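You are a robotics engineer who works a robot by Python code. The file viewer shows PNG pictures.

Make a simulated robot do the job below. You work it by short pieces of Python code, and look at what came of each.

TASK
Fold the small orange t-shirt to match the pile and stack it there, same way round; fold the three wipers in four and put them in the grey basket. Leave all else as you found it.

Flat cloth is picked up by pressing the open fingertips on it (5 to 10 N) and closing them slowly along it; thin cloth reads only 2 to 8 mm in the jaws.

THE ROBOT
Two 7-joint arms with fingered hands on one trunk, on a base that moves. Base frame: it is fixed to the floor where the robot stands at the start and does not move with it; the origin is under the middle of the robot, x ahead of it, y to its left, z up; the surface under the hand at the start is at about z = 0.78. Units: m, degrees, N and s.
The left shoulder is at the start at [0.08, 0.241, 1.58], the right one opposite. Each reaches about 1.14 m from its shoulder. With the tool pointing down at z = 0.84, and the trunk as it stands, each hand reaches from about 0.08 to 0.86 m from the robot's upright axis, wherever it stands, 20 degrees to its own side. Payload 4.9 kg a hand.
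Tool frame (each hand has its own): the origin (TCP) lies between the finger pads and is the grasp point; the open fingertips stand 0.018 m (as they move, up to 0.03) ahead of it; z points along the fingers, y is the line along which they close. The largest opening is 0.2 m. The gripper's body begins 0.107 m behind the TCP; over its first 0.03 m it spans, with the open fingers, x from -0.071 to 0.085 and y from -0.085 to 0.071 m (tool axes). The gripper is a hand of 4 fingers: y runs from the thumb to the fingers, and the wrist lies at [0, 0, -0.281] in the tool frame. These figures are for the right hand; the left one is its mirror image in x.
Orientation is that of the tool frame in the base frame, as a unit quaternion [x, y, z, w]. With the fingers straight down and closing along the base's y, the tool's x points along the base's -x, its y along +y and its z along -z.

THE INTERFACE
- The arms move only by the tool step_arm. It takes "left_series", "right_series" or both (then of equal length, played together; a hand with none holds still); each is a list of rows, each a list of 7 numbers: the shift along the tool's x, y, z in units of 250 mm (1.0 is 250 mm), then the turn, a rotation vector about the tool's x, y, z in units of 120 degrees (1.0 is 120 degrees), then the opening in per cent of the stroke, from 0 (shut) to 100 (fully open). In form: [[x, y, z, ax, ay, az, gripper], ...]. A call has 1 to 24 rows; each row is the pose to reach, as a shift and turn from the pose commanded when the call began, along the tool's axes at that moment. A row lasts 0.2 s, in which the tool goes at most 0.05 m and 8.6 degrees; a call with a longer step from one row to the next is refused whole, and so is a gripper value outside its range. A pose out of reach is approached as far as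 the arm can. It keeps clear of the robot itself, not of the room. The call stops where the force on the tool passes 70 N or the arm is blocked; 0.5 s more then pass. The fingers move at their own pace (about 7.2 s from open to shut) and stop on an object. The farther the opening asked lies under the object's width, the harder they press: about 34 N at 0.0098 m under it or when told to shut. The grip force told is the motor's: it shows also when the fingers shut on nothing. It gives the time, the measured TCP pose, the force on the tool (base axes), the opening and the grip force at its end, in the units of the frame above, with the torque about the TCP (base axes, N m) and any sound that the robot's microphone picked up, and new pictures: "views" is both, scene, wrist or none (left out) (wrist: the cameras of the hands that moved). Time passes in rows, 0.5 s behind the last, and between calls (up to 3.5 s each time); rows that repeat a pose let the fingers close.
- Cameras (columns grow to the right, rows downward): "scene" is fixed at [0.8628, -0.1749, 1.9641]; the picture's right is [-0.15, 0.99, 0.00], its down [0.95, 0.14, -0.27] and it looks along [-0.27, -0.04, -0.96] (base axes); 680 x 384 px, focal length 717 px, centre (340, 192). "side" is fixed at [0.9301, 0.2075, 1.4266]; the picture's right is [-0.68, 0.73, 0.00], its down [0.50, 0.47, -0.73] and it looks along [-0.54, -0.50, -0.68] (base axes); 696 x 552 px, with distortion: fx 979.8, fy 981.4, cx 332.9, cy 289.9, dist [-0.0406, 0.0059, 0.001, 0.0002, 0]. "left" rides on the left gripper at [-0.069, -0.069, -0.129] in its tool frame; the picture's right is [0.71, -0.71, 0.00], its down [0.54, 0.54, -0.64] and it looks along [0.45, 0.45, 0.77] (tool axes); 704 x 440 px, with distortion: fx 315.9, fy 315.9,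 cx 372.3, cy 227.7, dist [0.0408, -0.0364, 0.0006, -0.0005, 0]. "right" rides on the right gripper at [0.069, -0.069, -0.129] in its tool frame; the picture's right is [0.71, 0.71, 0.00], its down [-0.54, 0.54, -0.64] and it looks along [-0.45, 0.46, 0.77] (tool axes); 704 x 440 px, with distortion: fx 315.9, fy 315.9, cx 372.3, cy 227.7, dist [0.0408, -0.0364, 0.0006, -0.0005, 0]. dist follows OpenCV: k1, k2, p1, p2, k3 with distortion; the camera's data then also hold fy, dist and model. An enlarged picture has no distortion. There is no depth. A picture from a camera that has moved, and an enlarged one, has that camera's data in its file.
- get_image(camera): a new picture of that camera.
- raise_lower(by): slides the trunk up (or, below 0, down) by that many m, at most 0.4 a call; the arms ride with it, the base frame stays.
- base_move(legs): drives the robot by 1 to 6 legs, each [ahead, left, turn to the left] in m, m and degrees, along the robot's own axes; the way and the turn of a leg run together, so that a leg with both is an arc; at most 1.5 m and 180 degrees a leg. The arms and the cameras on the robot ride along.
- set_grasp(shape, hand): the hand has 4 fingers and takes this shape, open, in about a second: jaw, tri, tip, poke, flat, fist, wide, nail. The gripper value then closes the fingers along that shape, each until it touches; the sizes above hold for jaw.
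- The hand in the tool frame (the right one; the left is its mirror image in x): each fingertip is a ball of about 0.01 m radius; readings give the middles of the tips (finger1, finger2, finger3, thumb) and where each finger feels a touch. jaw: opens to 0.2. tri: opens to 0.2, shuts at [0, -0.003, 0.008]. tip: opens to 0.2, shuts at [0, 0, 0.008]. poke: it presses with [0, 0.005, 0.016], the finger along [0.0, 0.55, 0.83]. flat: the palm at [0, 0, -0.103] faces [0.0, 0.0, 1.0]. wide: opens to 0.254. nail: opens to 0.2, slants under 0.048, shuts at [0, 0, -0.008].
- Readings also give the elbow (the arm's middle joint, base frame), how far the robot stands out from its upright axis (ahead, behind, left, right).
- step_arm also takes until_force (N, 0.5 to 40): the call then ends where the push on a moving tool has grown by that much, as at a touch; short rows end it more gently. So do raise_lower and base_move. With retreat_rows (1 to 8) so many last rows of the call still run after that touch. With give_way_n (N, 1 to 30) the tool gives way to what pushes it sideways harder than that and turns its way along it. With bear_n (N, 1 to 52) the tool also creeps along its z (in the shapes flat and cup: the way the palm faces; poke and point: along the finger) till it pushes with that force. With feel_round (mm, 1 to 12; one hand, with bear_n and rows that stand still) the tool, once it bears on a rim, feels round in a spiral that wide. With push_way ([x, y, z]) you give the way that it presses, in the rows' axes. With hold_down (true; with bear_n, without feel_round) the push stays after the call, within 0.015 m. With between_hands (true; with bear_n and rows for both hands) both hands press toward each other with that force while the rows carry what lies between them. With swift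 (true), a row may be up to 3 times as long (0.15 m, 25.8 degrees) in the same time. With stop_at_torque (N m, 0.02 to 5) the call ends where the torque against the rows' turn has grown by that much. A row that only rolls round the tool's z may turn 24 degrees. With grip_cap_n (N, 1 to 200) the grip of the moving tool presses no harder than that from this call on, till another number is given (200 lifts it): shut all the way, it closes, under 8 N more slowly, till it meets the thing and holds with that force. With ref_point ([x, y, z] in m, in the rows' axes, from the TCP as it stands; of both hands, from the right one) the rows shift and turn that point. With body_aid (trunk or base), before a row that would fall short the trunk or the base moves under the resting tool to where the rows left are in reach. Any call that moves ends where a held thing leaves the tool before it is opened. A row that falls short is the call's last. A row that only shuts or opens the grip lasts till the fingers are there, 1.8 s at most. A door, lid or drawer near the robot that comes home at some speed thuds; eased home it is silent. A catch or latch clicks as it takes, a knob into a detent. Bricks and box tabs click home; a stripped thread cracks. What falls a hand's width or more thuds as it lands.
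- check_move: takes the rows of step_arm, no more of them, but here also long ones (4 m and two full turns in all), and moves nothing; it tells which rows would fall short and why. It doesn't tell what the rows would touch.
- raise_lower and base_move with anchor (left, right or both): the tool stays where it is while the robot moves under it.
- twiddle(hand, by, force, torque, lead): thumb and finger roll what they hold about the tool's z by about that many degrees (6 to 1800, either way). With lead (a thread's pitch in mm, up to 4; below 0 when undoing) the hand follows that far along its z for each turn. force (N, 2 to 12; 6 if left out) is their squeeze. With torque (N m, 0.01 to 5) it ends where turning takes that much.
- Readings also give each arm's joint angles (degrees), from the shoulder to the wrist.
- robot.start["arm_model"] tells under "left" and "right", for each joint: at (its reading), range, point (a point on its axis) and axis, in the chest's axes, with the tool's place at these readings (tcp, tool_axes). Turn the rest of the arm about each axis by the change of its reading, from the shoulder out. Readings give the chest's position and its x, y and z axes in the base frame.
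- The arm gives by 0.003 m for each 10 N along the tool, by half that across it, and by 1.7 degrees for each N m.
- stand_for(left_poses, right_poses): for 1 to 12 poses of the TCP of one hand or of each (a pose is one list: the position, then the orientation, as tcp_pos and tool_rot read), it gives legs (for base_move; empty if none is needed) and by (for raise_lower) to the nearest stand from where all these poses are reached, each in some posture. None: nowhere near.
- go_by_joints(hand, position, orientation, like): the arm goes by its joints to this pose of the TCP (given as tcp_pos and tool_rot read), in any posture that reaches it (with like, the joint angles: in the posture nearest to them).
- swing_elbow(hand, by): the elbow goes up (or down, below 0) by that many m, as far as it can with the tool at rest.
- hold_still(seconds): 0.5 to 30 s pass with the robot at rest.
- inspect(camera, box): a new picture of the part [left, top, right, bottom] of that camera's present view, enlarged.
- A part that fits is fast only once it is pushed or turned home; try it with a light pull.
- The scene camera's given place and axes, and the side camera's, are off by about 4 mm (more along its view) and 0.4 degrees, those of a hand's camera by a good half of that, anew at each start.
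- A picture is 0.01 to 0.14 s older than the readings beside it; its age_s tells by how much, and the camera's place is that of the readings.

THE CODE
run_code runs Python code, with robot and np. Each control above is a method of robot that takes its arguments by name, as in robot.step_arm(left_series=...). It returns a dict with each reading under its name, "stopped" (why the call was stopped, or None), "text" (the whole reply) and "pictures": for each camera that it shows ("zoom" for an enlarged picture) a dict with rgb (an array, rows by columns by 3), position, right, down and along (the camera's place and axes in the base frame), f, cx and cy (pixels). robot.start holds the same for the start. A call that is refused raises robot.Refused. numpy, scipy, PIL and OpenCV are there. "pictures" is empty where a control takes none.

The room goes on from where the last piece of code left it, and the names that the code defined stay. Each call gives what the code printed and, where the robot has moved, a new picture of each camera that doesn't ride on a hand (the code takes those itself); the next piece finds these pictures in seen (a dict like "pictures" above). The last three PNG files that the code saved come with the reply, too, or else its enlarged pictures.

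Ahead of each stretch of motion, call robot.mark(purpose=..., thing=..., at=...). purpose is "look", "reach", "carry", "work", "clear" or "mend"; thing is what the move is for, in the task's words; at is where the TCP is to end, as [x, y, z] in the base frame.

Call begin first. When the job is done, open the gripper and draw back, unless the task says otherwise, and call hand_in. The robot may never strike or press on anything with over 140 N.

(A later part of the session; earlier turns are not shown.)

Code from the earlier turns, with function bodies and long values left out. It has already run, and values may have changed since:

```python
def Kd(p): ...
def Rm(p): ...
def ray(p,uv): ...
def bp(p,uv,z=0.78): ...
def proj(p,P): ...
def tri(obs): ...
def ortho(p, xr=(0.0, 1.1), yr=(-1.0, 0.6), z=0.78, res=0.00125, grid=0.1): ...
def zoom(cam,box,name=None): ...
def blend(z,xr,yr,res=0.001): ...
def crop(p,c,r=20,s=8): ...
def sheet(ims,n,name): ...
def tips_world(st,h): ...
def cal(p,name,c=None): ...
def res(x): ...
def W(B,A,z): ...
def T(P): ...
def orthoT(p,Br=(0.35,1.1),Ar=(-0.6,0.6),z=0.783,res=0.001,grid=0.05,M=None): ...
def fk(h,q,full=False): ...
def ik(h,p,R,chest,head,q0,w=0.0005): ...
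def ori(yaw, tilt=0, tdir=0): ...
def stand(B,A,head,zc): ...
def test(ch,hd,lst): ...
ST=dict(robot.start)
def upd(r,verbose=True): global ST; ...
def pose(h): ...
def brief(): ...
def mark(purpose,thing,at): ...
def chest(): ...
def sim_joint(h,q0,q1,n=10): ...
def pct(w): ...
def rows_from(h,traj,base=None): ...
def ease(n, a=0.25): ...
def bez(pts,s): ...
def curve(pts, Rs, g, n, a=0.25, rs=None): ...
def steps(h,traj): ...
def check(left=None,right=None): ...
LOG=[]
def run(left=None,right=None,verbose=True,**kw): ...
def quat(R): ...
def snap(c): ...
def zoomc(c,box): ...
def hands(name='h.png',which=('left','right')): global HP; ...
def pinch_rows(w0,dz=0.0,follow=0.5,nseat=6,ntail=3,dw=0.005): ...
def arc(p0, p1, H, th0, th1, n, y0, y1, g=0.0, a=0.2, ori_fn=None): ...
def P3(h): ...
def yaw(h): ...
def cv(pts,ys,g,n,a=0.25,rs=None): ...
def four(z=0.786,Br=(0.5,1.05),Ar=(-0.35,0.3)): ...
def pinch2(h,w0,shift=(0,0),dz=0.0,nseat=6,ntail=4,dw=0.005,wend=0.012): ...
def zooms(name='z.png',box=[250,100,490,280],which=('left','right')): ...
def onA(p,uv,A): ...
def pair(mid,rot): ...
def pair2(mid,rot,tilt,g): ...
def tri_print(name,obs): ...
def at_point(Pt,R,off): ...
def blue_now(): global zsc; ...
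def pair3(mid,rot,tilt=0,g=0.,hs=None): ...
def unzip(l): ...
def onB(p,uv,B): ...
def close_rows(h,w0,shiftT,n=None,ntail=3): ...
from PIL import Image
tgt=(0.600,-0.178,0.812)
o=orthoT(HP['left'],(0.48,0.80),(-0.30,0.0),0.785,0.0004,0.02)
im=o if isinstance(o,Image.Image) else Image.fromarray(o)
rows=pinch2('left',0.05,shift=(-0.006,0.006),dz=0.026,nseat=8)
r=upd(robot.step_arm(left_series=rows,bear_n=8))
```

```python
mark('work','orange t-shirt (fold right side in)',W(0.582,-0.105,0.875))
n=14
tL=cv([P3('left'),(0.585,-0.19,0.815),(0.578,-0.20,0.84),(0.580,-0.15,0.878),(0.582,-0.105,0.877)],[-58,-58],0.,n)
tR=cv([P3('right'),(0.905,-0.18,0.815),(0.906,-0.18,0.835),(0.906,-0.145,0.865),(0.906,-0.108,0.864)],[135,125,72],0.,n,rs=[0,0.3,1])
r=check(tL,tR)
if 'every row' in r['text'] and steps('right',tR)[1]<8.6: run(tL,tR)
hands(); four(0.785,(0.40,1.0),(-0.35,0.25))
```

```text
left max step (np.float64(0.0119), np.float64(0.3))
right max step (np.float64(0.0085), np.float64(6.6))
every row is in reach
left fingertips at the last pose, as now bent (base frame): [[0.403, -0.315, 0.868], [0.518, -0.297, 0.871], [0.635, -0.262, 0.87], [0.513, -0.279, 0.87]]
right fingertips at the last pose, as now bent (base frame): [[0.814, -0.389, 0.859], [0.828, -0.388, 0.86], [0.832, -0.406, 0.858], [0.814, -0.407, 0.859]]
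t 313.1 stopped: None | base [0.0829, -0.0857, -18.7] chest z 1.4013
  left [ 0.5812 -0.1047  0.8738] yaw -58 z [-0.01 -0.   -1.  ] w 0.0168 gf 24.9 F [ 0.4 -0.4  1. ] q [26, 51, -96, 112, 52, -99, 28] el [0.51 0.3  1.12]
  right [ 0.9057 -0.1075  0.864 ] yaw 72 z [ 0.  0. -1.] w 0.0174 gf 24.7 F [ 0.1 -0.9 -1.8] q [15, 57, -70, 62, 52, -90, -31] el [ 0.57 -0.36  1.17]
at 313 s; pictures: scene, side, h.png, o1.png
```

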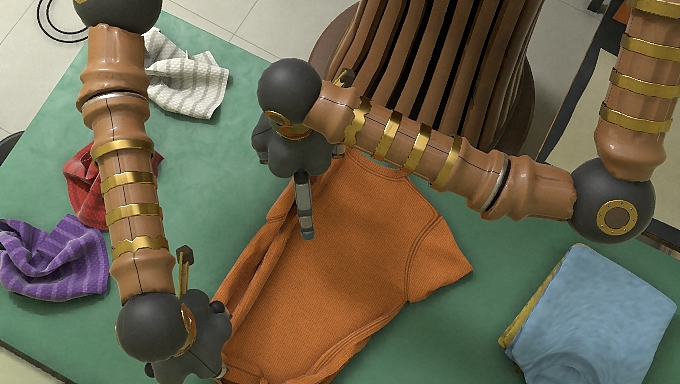

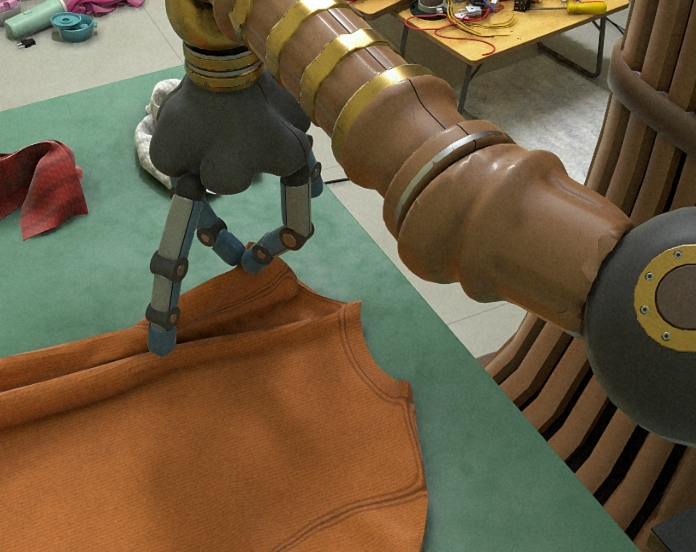

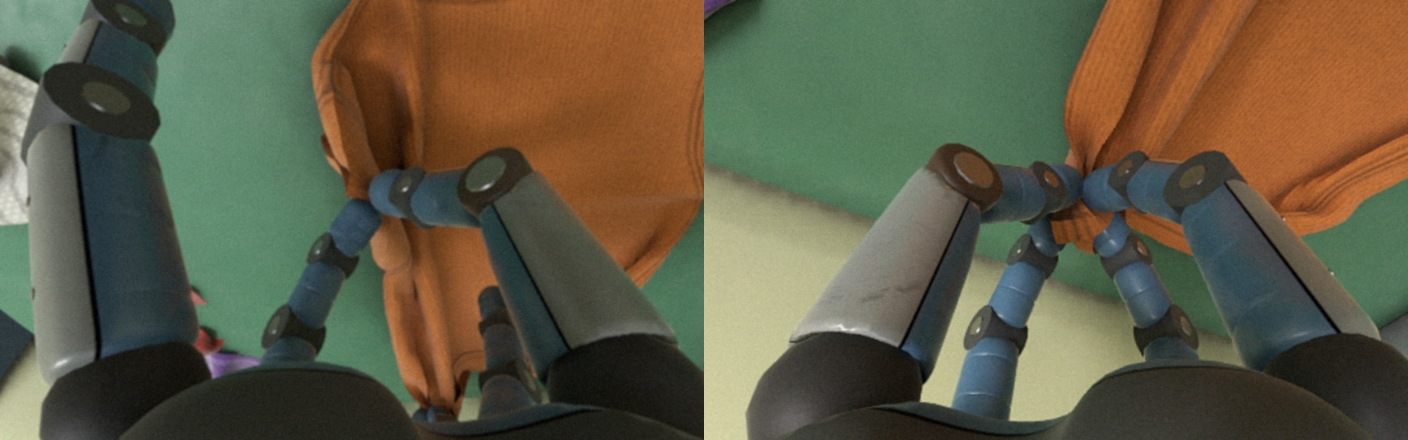

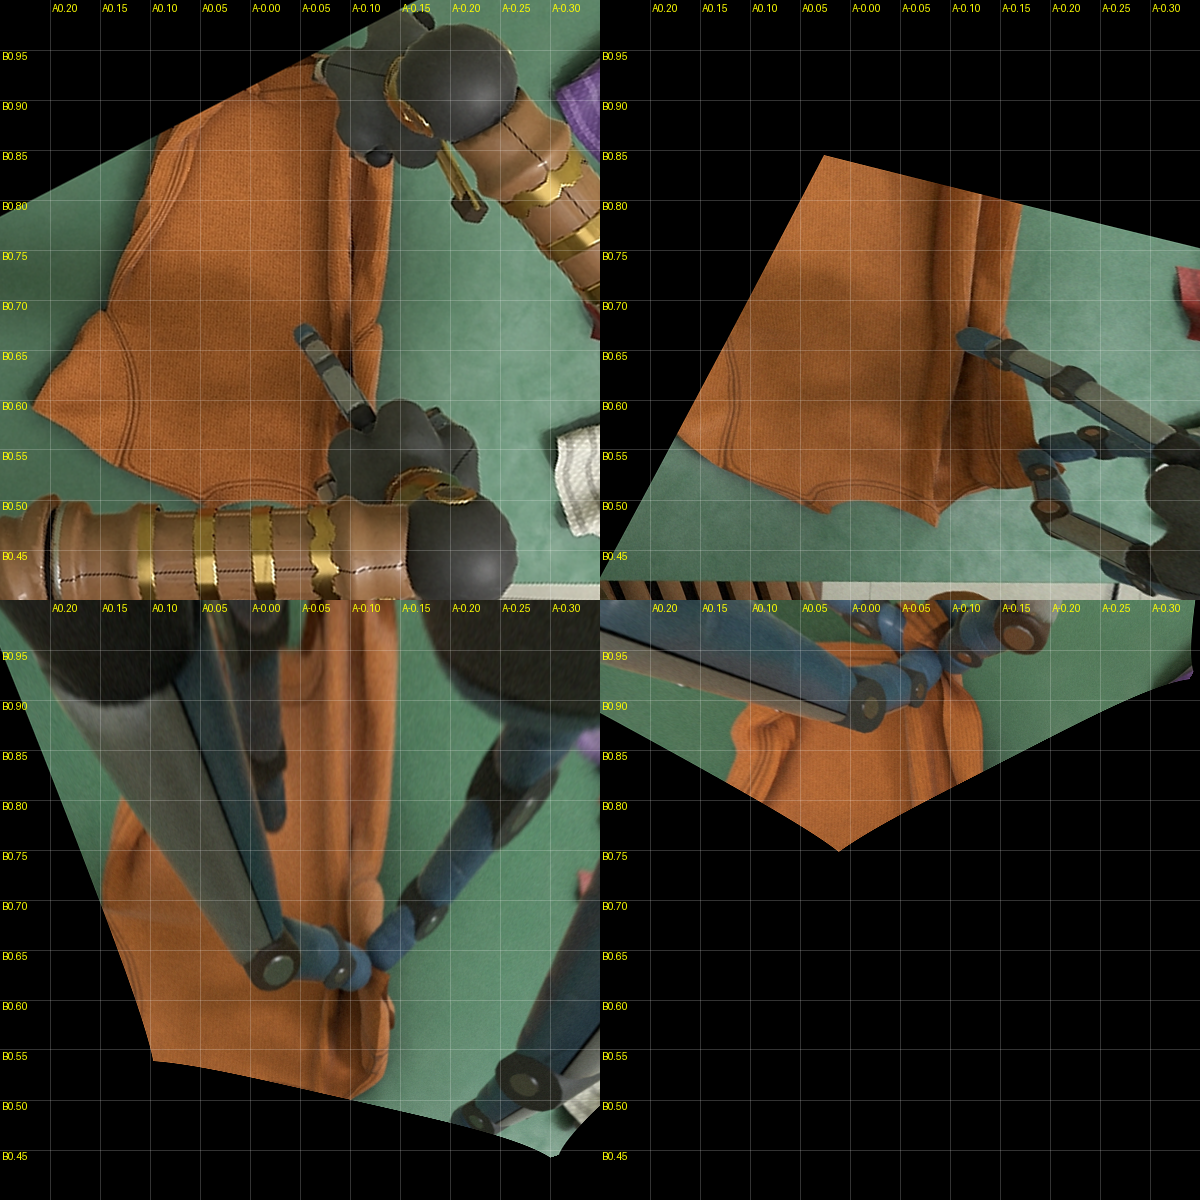

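```python
mark('work','orange t-shirt (fold right side in)',W(0.582,-0.025,0.825))
n=13
tL=cv([P3('left'),(0.582,-0.06,0.877),(0.582,-0.03,0.86),(0.582,-0.022,0.826)],[-58,-58],0.,n)
tR=cv([P3('right'),(0.906,-0.075,0.864),(0.906,-0.055,0.85),(0.906,-0.05,0.824)],[72,5],0.,n)
r=check(tL,tR)
if 'every row' in r['text'] and steps('right',tR)[1]<8.6: run(tL,tR)
hands(); four(0.785,(0.40,1.0),(-0.35,0.25))
```

```text
left max step (np.float64(0.0098), np.float64(0.5))
right max step (np.float64(0.0072), np.float64(6.3))
every row is in reach
left fingertips at the last pose, as now bent (base frame): [[0.431, -0.237, 0.82], [0.546, -0.22, 0.823], [0.656, -0.185, 0.82], [0.541, -0.201, 0.822]]
right fingertips at the last pose, as now bent (base frame): [[0.845, -0.333, 0.82], [0.851, -0.346, 0.82], [0.836, -0.357, 0.818], [0.828, -0.34, 0.819]]
t 317.0 stopped: None | base [0.0829, -0.0857, -18.7] chest z 1.4006
  left [ 0.5825 -0.0224  0.8262] yaw -58 z [ 0.  0. -1.] w 0.0168 gf 24.7 F [1.3 0.8 2.4] q [40, 51, -106, 115, 48, -94, 21] el [0.47 0.38 1.11]
  right [ 0.9062 -0.0503  0.8242] yaw 5 z [-0. -0. -1.] w 0.0173 gf 25.4 F [-0.3  0.1 -1.2] q [5, 54, -60, 52, 45, -88, 34] el [ 0.56 -0.29  1.16]
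at 317 s; pictures: scene, side, h.png, o1.png
```

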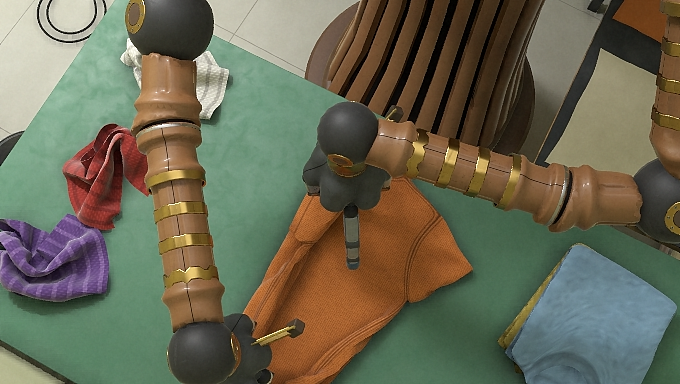

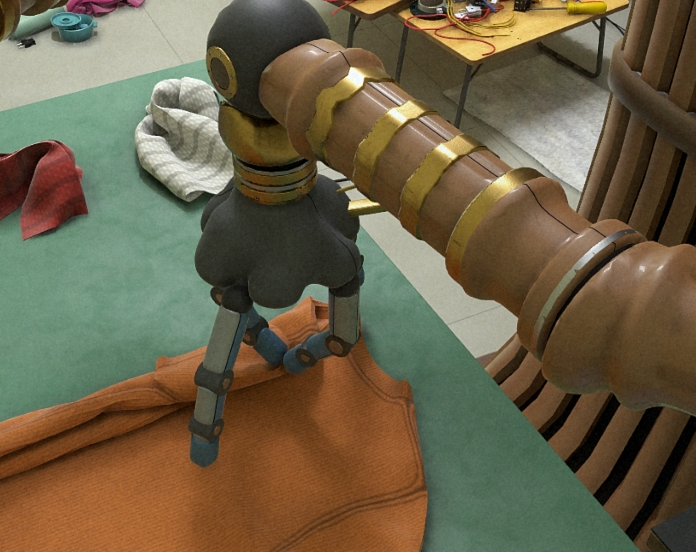

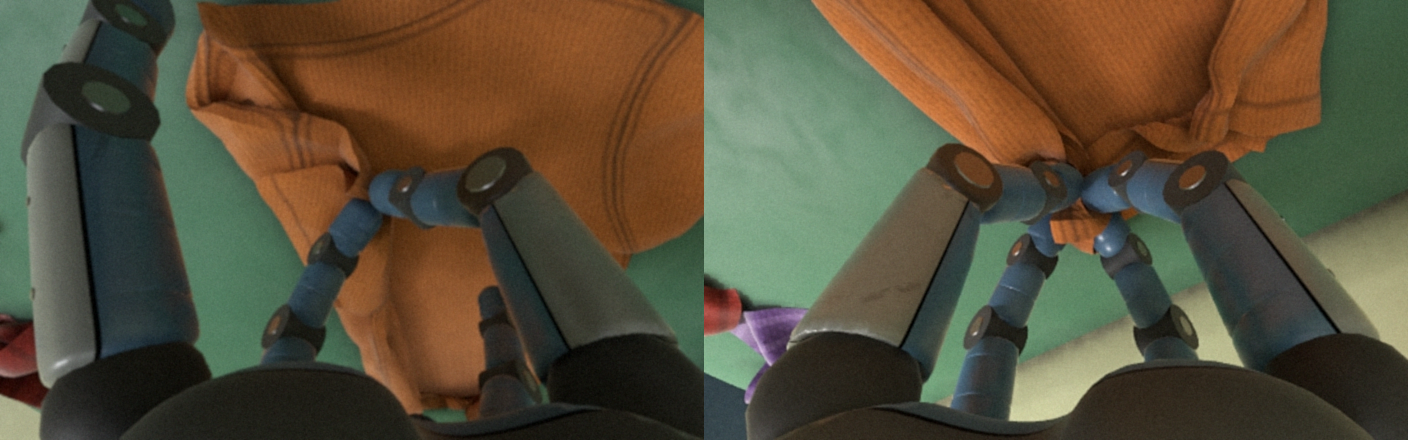

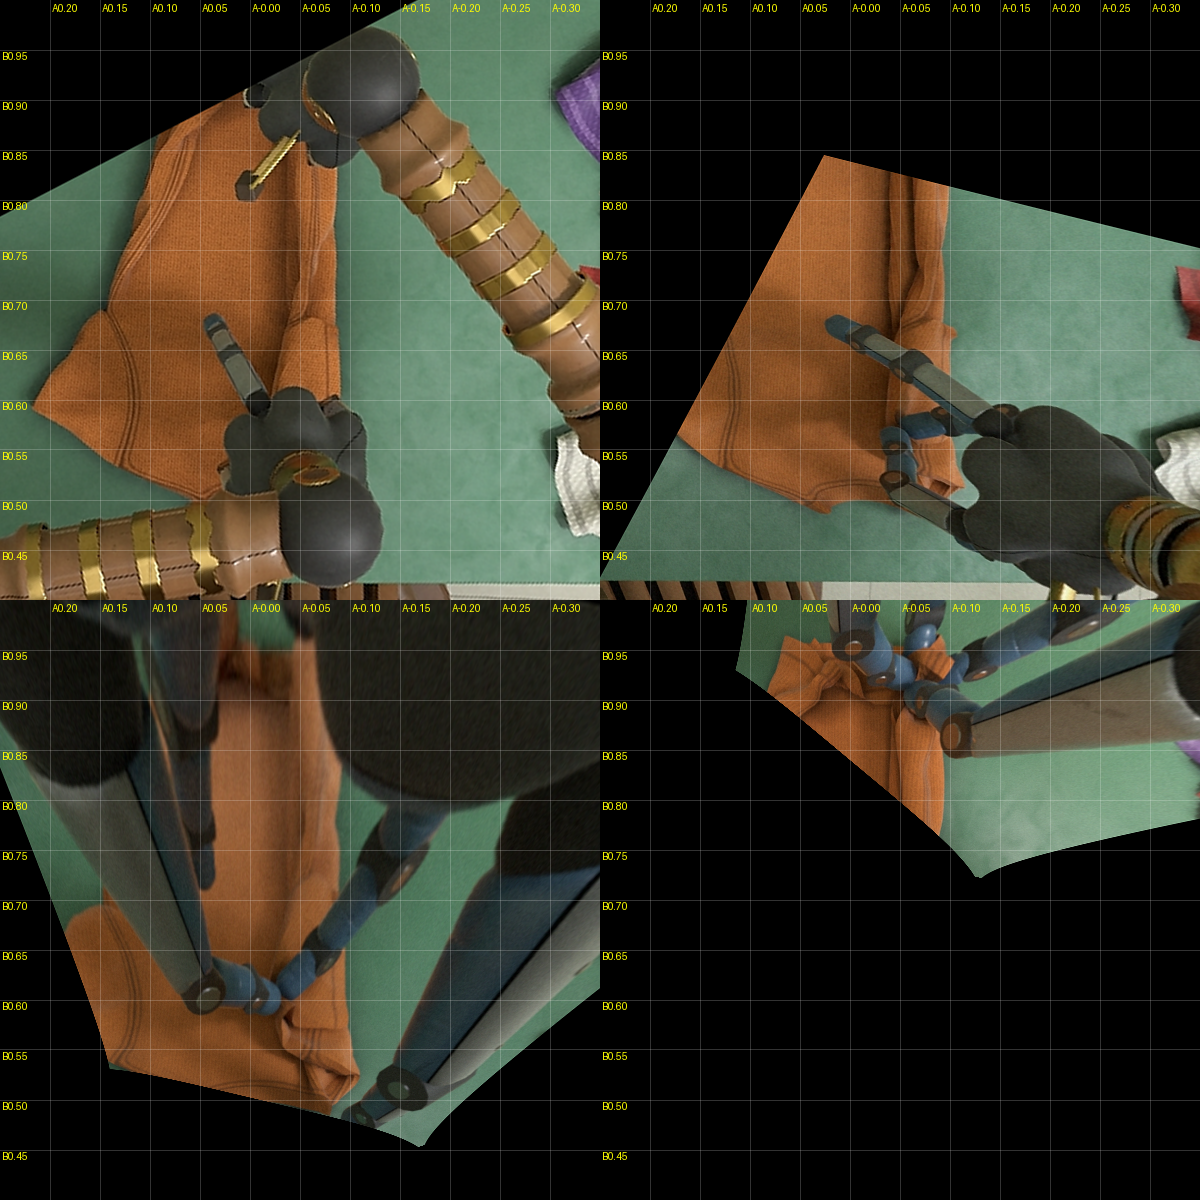

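```python
z1=zoomc('side',[0,270,420,552]); Image.fromarray(z1['rgb']).save('z1.png')
z2=zoomc('scene',[200,150,480,384]); Image.fromarray(z2['rgb']).save('z2.png')
z3=zoomc('right',[80,0,660,260]); z4=zoomc('left',[150,0,560,440])
sheet([Image.fromarray(z3['rgb']),Image.fromarray(z4['rgb'])],2,'z3.png')
```

```text
at 317 s; pictures: z1.png, z2.png, z3.png
```

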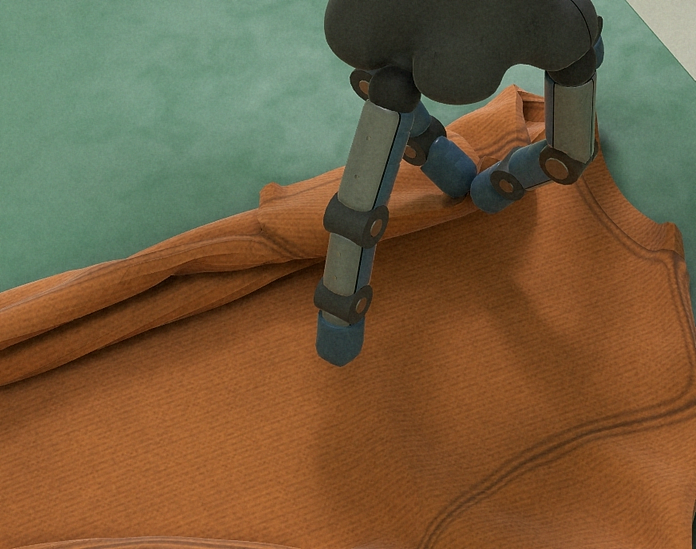

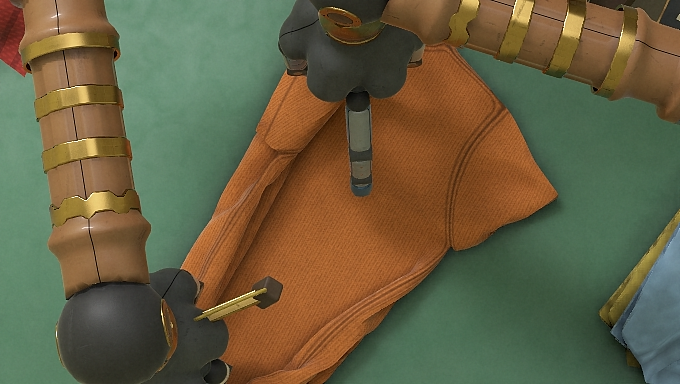

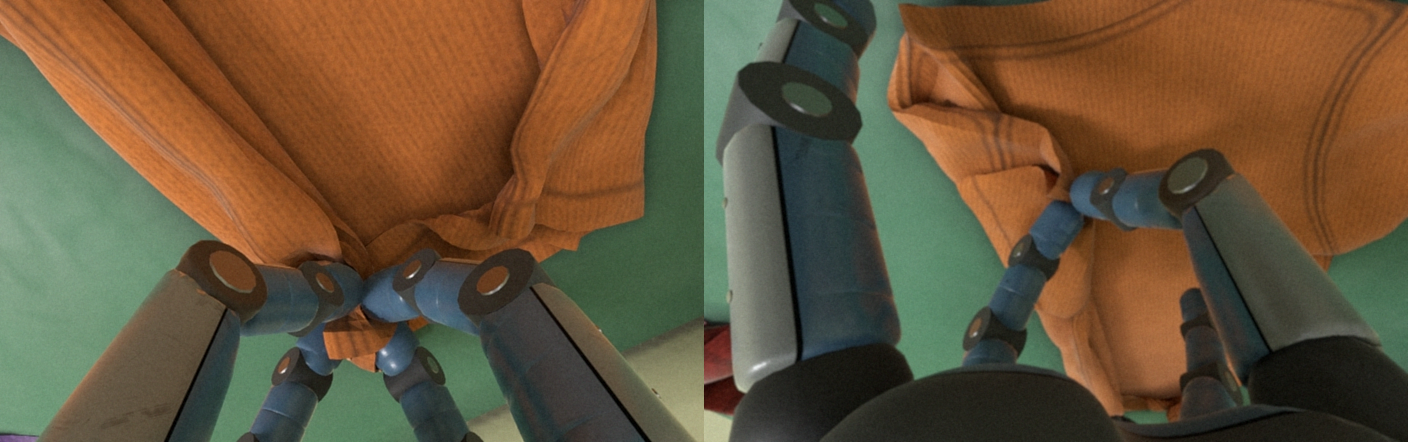

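```python
mark('mend','orange t-shirt (pull the pleat flat)',W(0.572,-0.23,0.815))
n=22
tL=cv([P3('left'),(0.582,-0.04,0.89),(0.578,-0.13,0.89),(0.574,-0.19,0.82),(0.570,-0.228,0.813)],[-58,-58],0.,n)
tR=cv([P3('right'),(0.906,-0.06,0.87),(0.908,-0.13,0.875),(0.912,-0.17,0.815),(0.915,-0.205,0.810)],[5,130,135],0.,n,rs=[0,0.92,1])
r=check(tL,tR)
if 'every row' in r['text'] and steps('right',tR)[1]<8.6: run(tL,tR)
hands(); four(0.785,(0.40,1.0),(-0.35,0.25))
```

```text
left max step (np.float64(0.0132), np.float64(0.4))
right max step (np.float64(0.01), np.float64(7.5))
every row is in reach
left fingertips at the last pose, as now bent (base frame): [[0.352, -0.428, 0.808], [0.467, -0.41, 0.81], [0.577, -0.375, 0.807], [0.463, -0.392, 0.809]]
right fingertips at the last pose, as now bent (base frame): [[0.787, -0.495, 0.805], [0.794, -0.481, 0.805], [0.812, -0.486, 0.803], [0.804, -0.503, 0.804]]
t 322.6 stopped: None | base [0.0829, -0.0857, -18.7] chest z 1.4007
  left [ 0.5705 -0.2279  0.8135] yaw -58 z [ 0.   -0.01 -1.  ] w 0.0168 gf 24.5 F [-0.9  1.1 -0.3] q [7, 48, -91, 96, 48, -93, 30] el [0.52 0.19 1.1 ]
  right [ 0.9153 -0.2051  0.8095] yaw 135 z [ 0.  0. -1.] w 0.0173 gf 25.1 F [-0.8 -1.7 -0.4] q [24, 59, -80, 59, 59, -81, -100] el [ 0.56 -0.41  1.18]
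at 323 s; pictures: scene, side, h.png, o1.png
```

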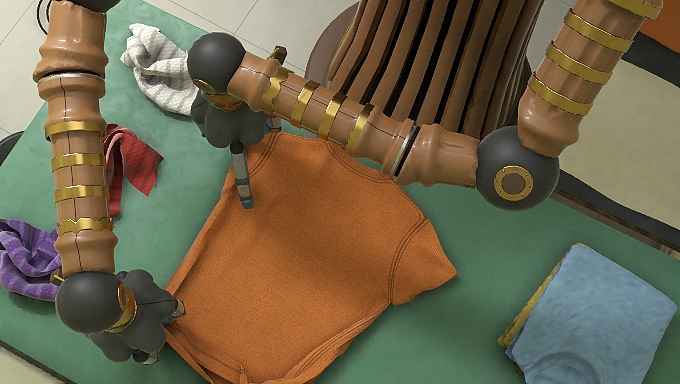

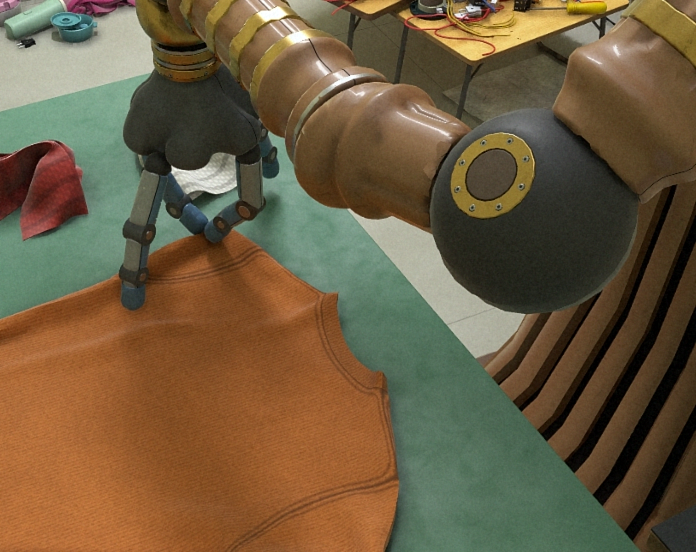

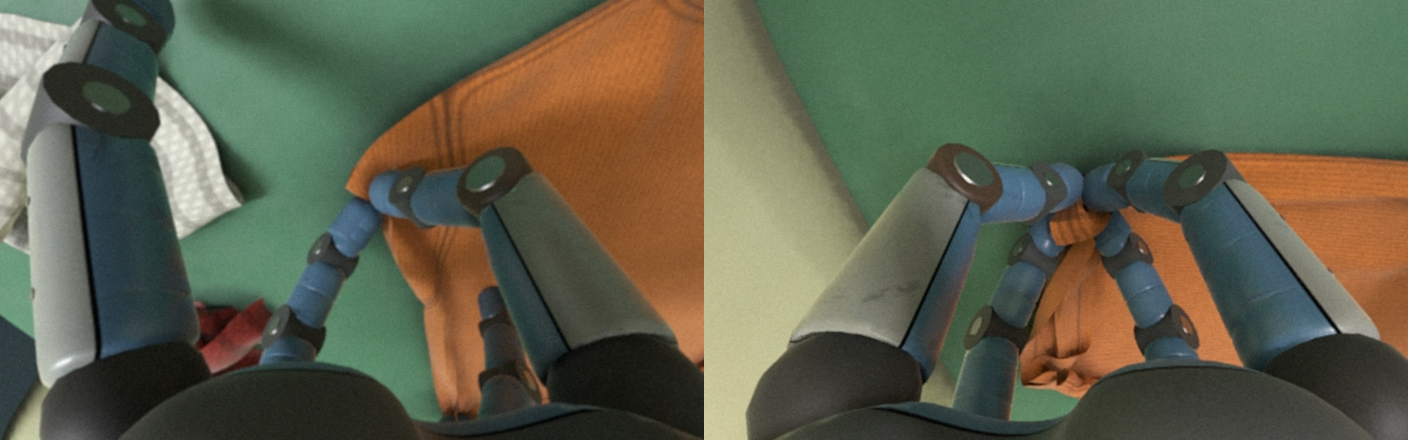

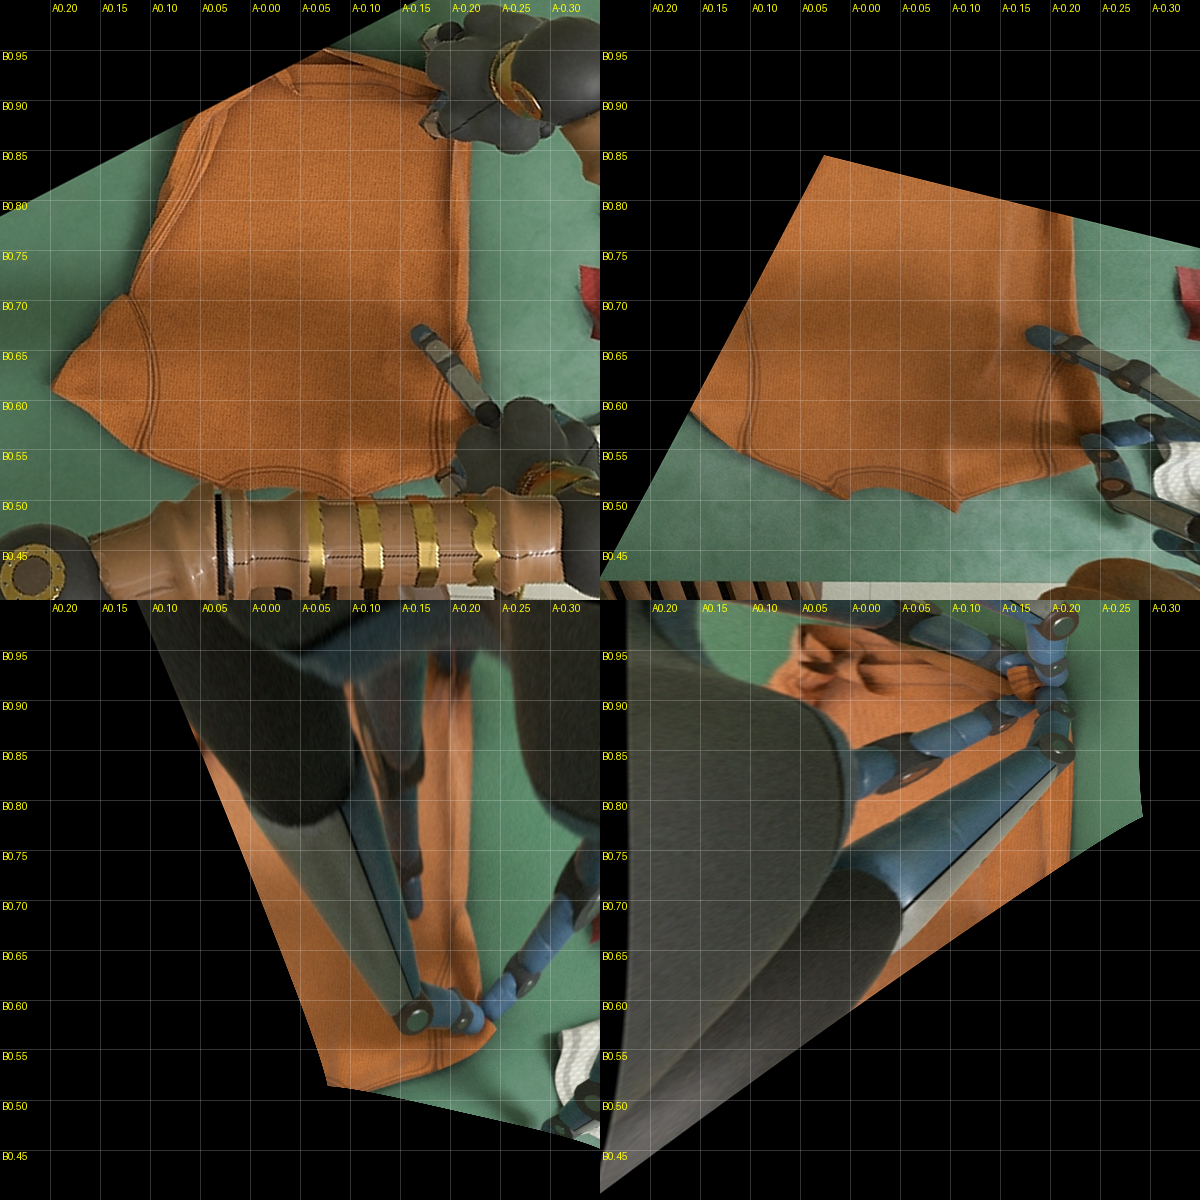

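```python
mark('work','orange t-shirt (fold right side in)',W(0.572,-0.072,0.826))
n=22
tL=arc(P3('left'),(0.573,-0.072,0.824),0.052,0,180,n,-58,-58)
tR=arc(P3('right'),(0.913,-0.095,0.820),0.038,0,180,n,135,135)
for k,s in enumerate(ease(n,0.2)): tR[k]=(tR[k][0],ori(135-115*s),0.)
r=check(tL,tR)
if 'every row' in r['text'] and steps('right',tR)[1]<8.6: run(tL,tR)
hands(); four(0.785,(0.40,1.0),(-0.35,0.25))
```

```text
left max step (np.float64(0.013), np.float64(0.4))
right max step (np.float64(0.0092), np.float64(6.1))
every row is in reach
left fingertips at the last pose, as now bent (base frame): [[0.405, -0.281, 0.818], [0.521, -0.264, 0.821], [0.631, -0.229, 0.818], [0.516, -0.245, 0.82]]
right fingertips at the last pose, as now bent (base frame): [[0.833, -0.376, 0.816], [0.843, -0.387, 0.816], [0.831, -0.401, 0.814], [0.819, -0.387, 0.815]]
t 328.3 stopped: None | base [0.0829, -0.0857, -18.7] chest z 1.4007
  left [ 0.5731 -0.0717  0.8239] yaw -58 z [-0.    0.01 -1.  ] w 0.0168 gf 24.7 F [-2.   1.6  0.5] q [32, 49, -104, 112, 48, -95, 24] el [0.49 0.33 1.1 ]
  right [ 0.9123 -0.0946  0.8198] yaw 20 z [-0.  0. -1.] w 0.0173 gf 26.0 F [-0.9 -1.1 -1.5] q [10, 54, -62, 54, 46, -87, 17] el [ 0.56 -0.32  1.15]
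at 329 s; pictures: scene, side, h.png, o1.png
```

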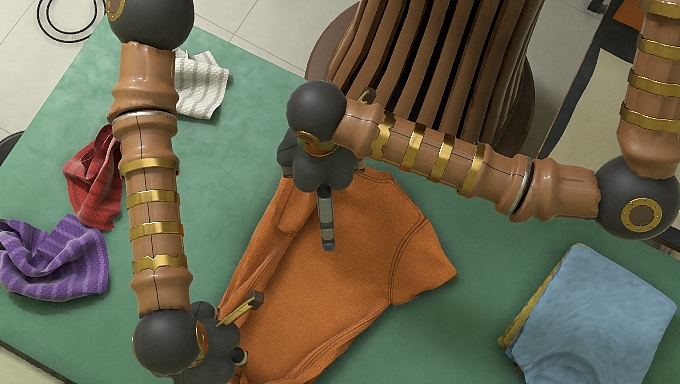

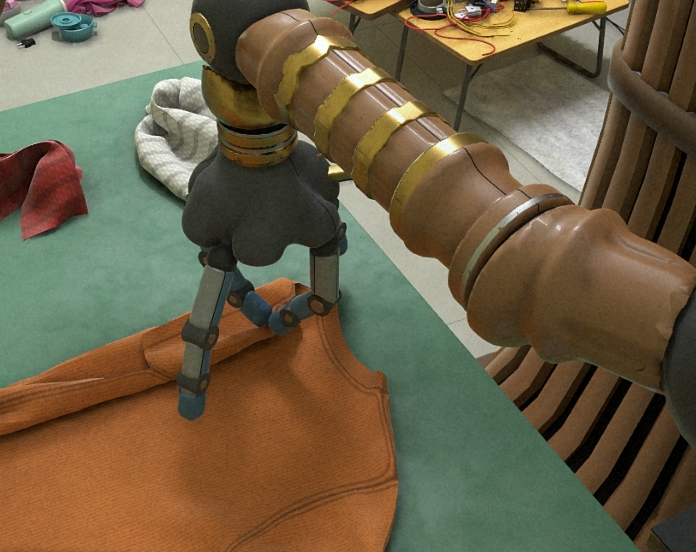

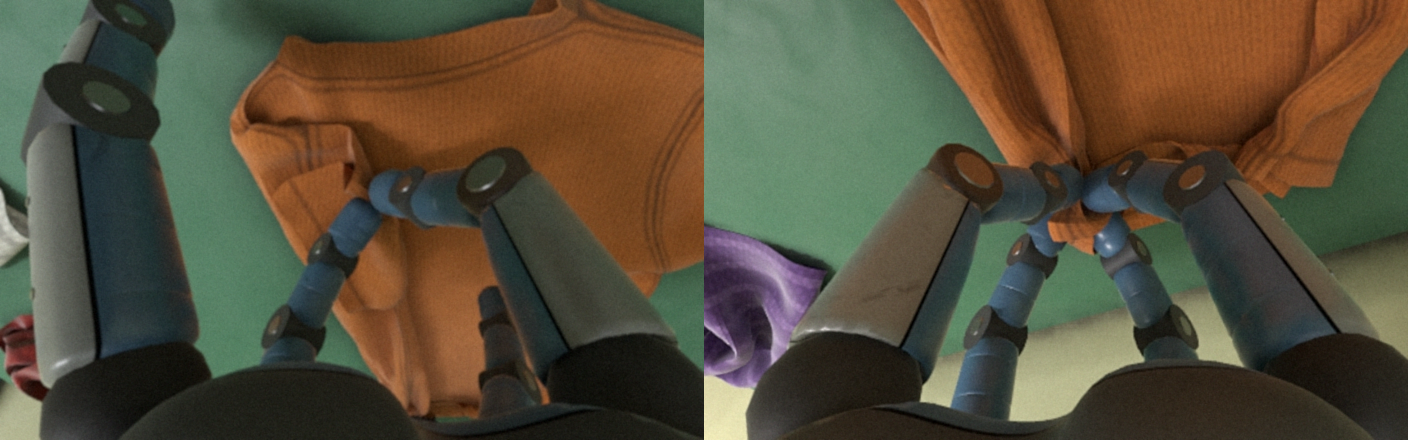

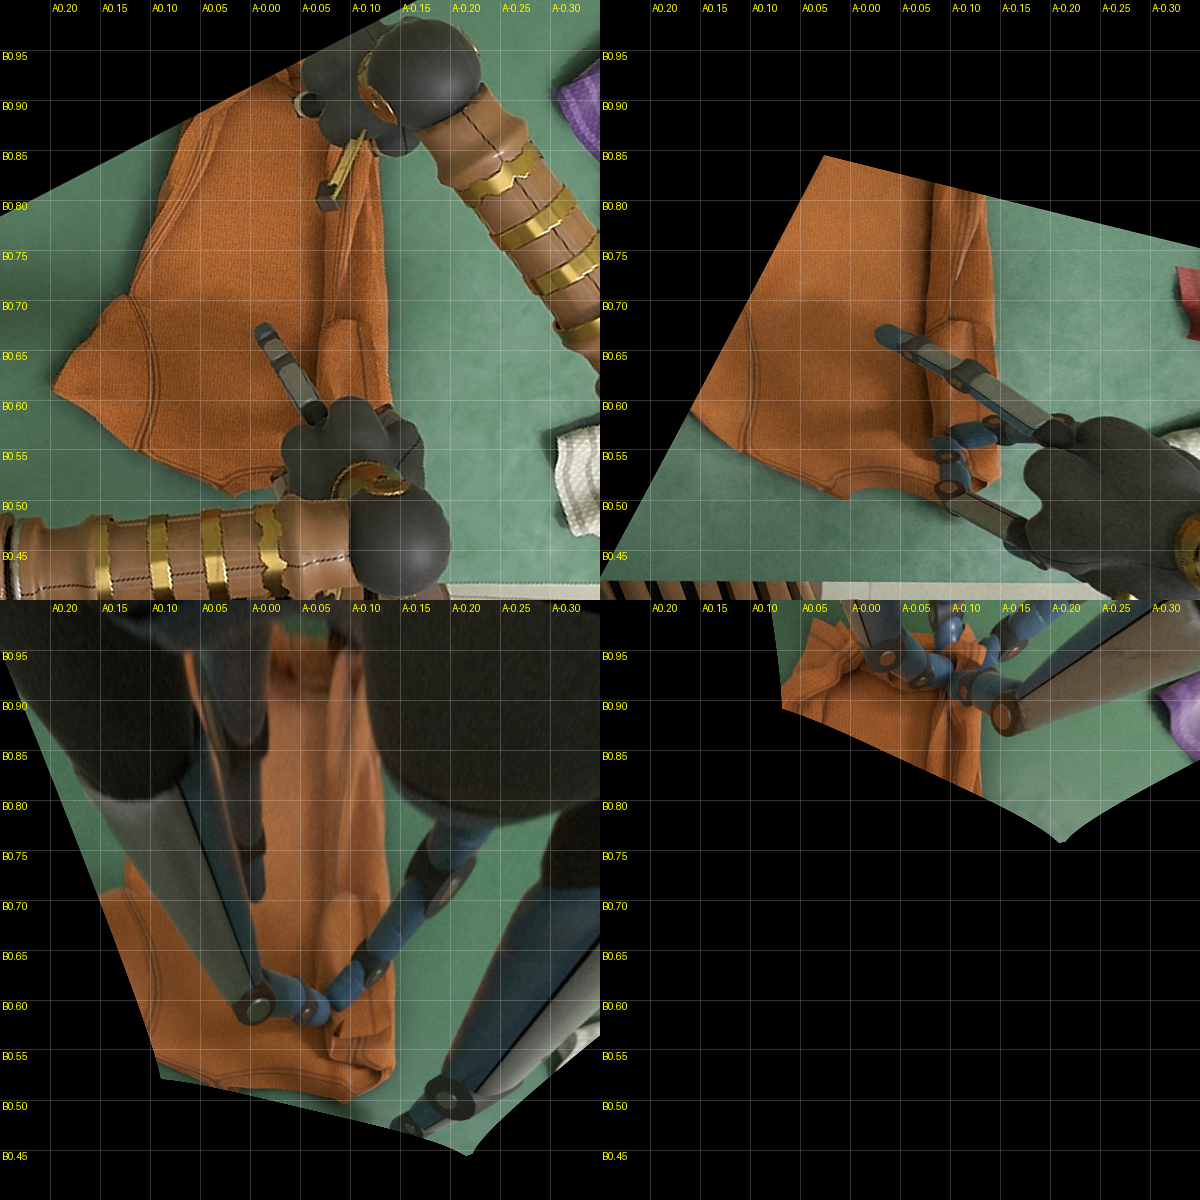

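```python
mark('clear','orange t-shirt (right side)',W(0.91,-0.10,0.89))
pl=P3('left'); pr=P3('right')
tL=cv([pl,(0.573,-0.072,0.811)],[-58,-58],0.,3); tR=cv([pr,(0.916,-0.098,0.811)],[20,20],0.,3)
for k in range(1,7):
    tL.append((W(0.573,-0.072,0.811+0.0012*k),ori(-58),pct(0.042))); tR.append((W(0.916,-0.098,0.811+0.0012*k),ori(20),pct(0.045)))
run(tL,tR,verbose=False)
mark('reach','orange t-shirt (left sleeve)',W(0.595,0.148,0.83))
n=16
tL=cv([P3('left'),(0.573,-0.072,0.89),(0.585,0.10,0.90),(0.597,0.148,0.88),(0.597,0.148,0.835)],[-58,-58,-125,-125],pct(0.05),n,rs=[0,0.12,0.85,1])
tR=cv([P3('right'),(0.916,-0.098,0.87),(0.905,-0.105,0.895)],[20,20,45],pct(0.055),n,rs=[0,0.4,1])
r=check(tL,tR)
if 'every row' in r['text'] and steps('left',tL)[1]<8.6: run(tL,tR)
hands(); four(0.785,(0.40,1.0),(-0.30,0.30))
```

```text
left max step (np.float64(0.0208), np.float64(7.0))
right max step (np.float64(0.006), np.float64(3.2))
every row is in reach
left fingertips at the last pose, as now bent (base frame): [[0.532, 0.057, 0.841], [0.588, -0.072, 0.827], [0.699, -0.172, 0.848], [0.638, -0.036, 0.827]]
right fingertips at the last pose, as now bent (base frame): [[0.809, -0.368, 0.888], [0.848, -0.381, 0.888], [0.834, -0.419, 0.888], [0.796, -0.407, 0.887]]
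t 335.3 stopped: None | base [0.0829, -0.0857, -18.7] chest z 1.4005
  left [0.5968 0.1483 0.8352] yaw -125 z [-0.  0. -1.] w 0.0512 gf 0.0 F [0.5 2.1 2.4] q [56, 71, -120, 121, 58, -76, -52] el [0.44 0.52 1.24]
  right [ 0.9053 -0.1043  0.8944] yaw 45 z [ 0. -0. -1.] w 0.0532 gf 0.0 F [ 0.5 -0.9 -1.1] q [15, 57, -66, 65, 50, -95, -3] el [ 0.57 -0.35  1.17]
at 335 s; pictures: scene, side, h.png, o1.png
```

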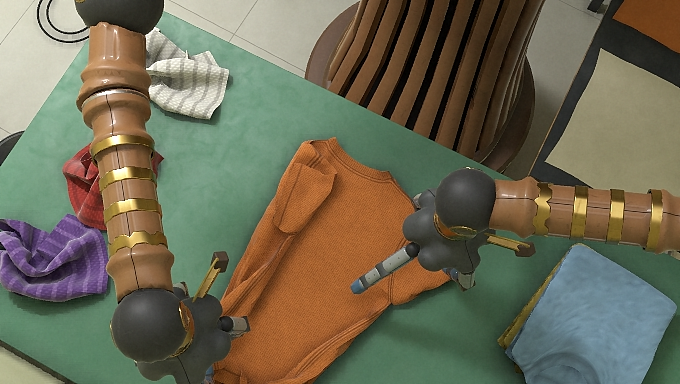

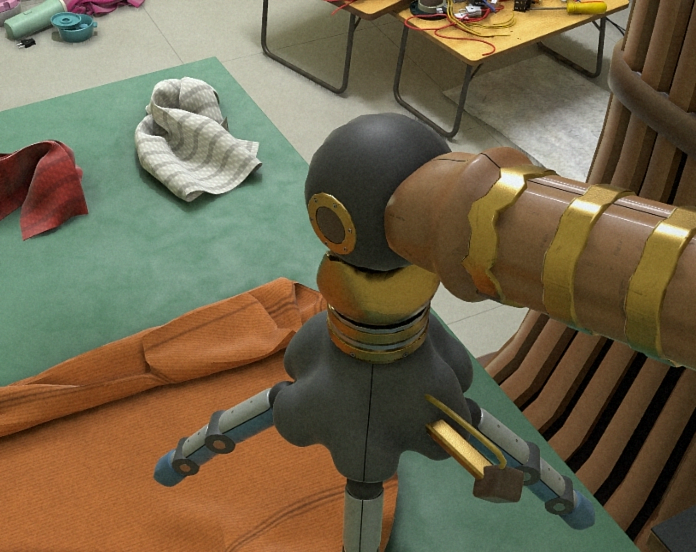

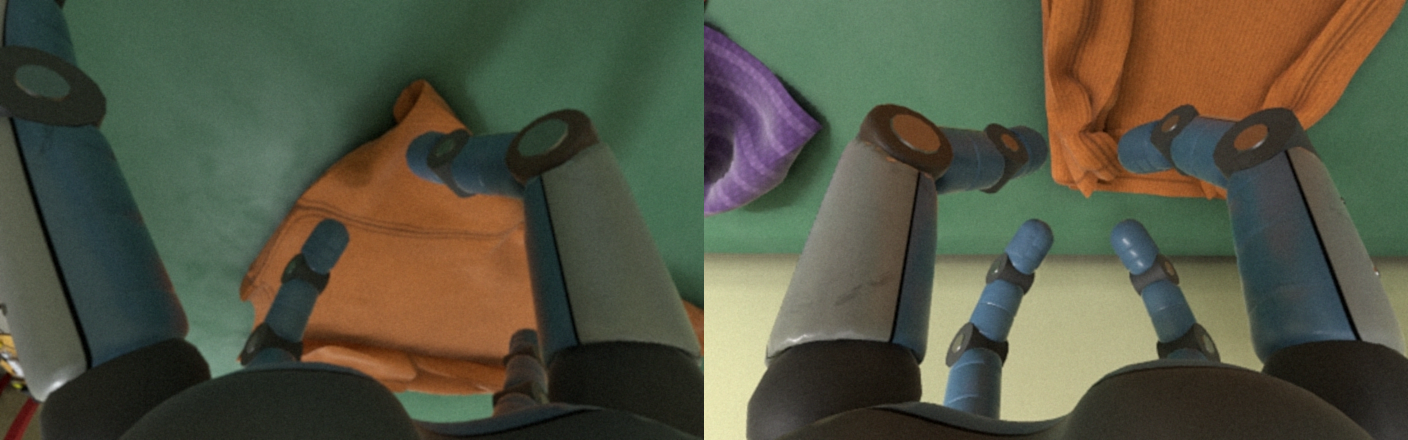

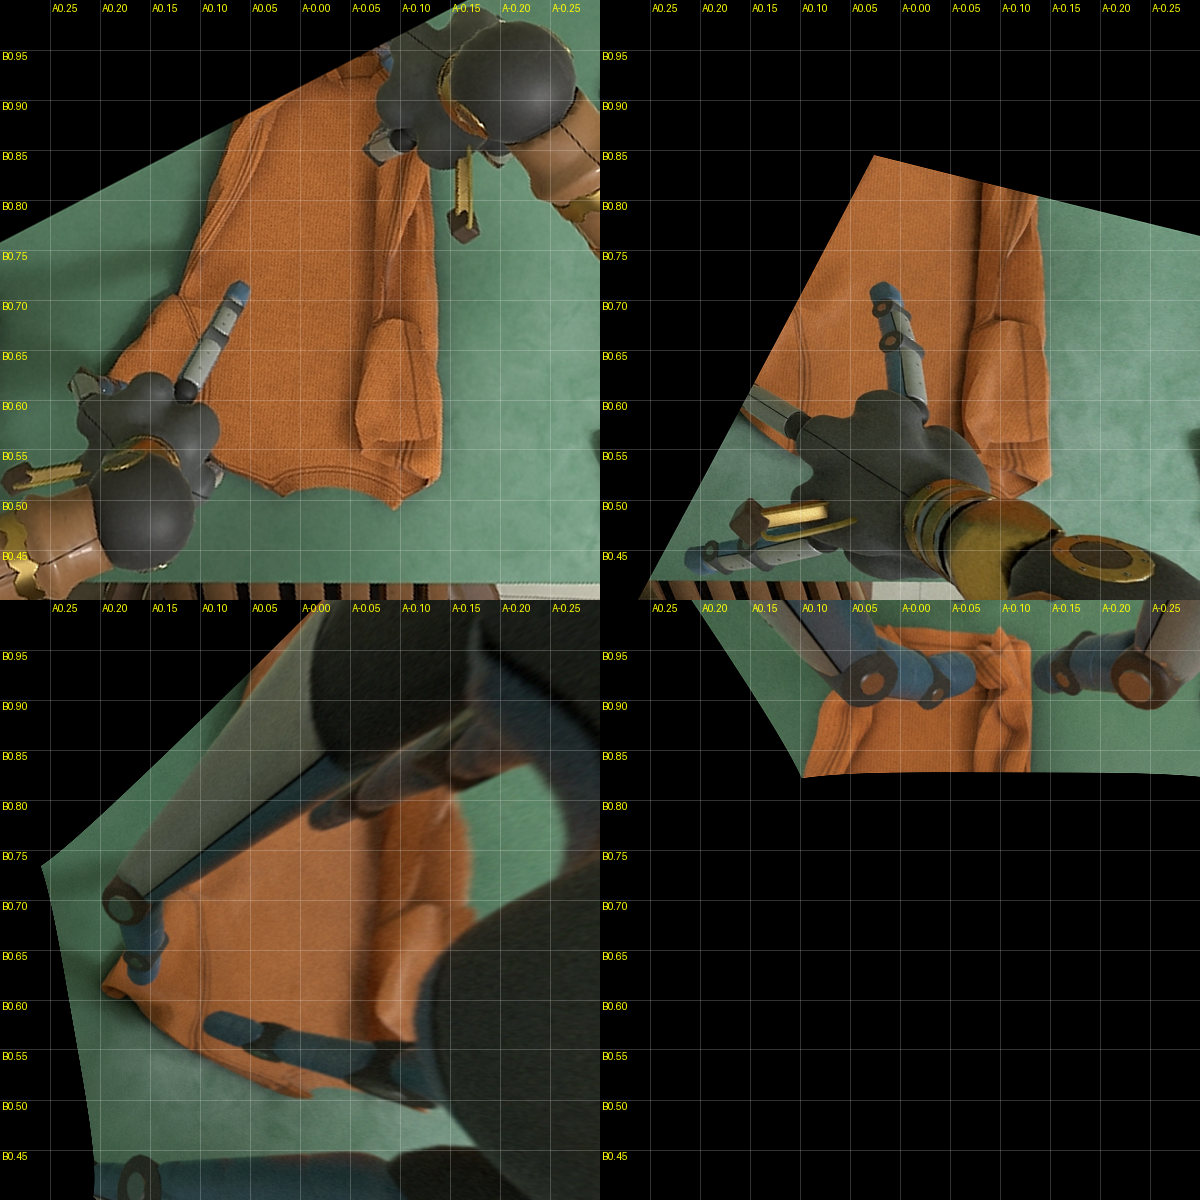

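```python
mark('reach','orange t-shirt (left sleeve)',W(0.593,0.138,0.80))
rows=pinch2('left',0.05,shift=(-0.006,-0.012),dz=0.031,nseat=8)
r=upd(robot.step_arm(left_series=rows,bear_n=8)); LOG.append(r['text'])
hands(); four(0.785,(0.40,1.0),(-0.30,0.30))
```

```text
t 340.2 stopped: None | base [0.0829, -0.0857, -18.7] chest z 1.4006
  left [0.5912 0.1357 0.8038] yaw -125 z [-0. -0. -1.] w 0.0 gf 24.8 F [-0.4  2.1  3.1] q [55, 69, -122, 118, 55, -75, -51] el [0.45 0.5  1.22]
  right [ 0.9051 -0.1044  0.8945] yaw 45 z [ 0. -0. -1.] w 0.0532 gf 0.0 F [ 0.5 -0.8 -1.1] q [15, 57, -66, 65, 50, -95, -3] el [ 0.57 -0.35  1.17]
at 340 s; pictures: scene, side, h.png, o1.png
```

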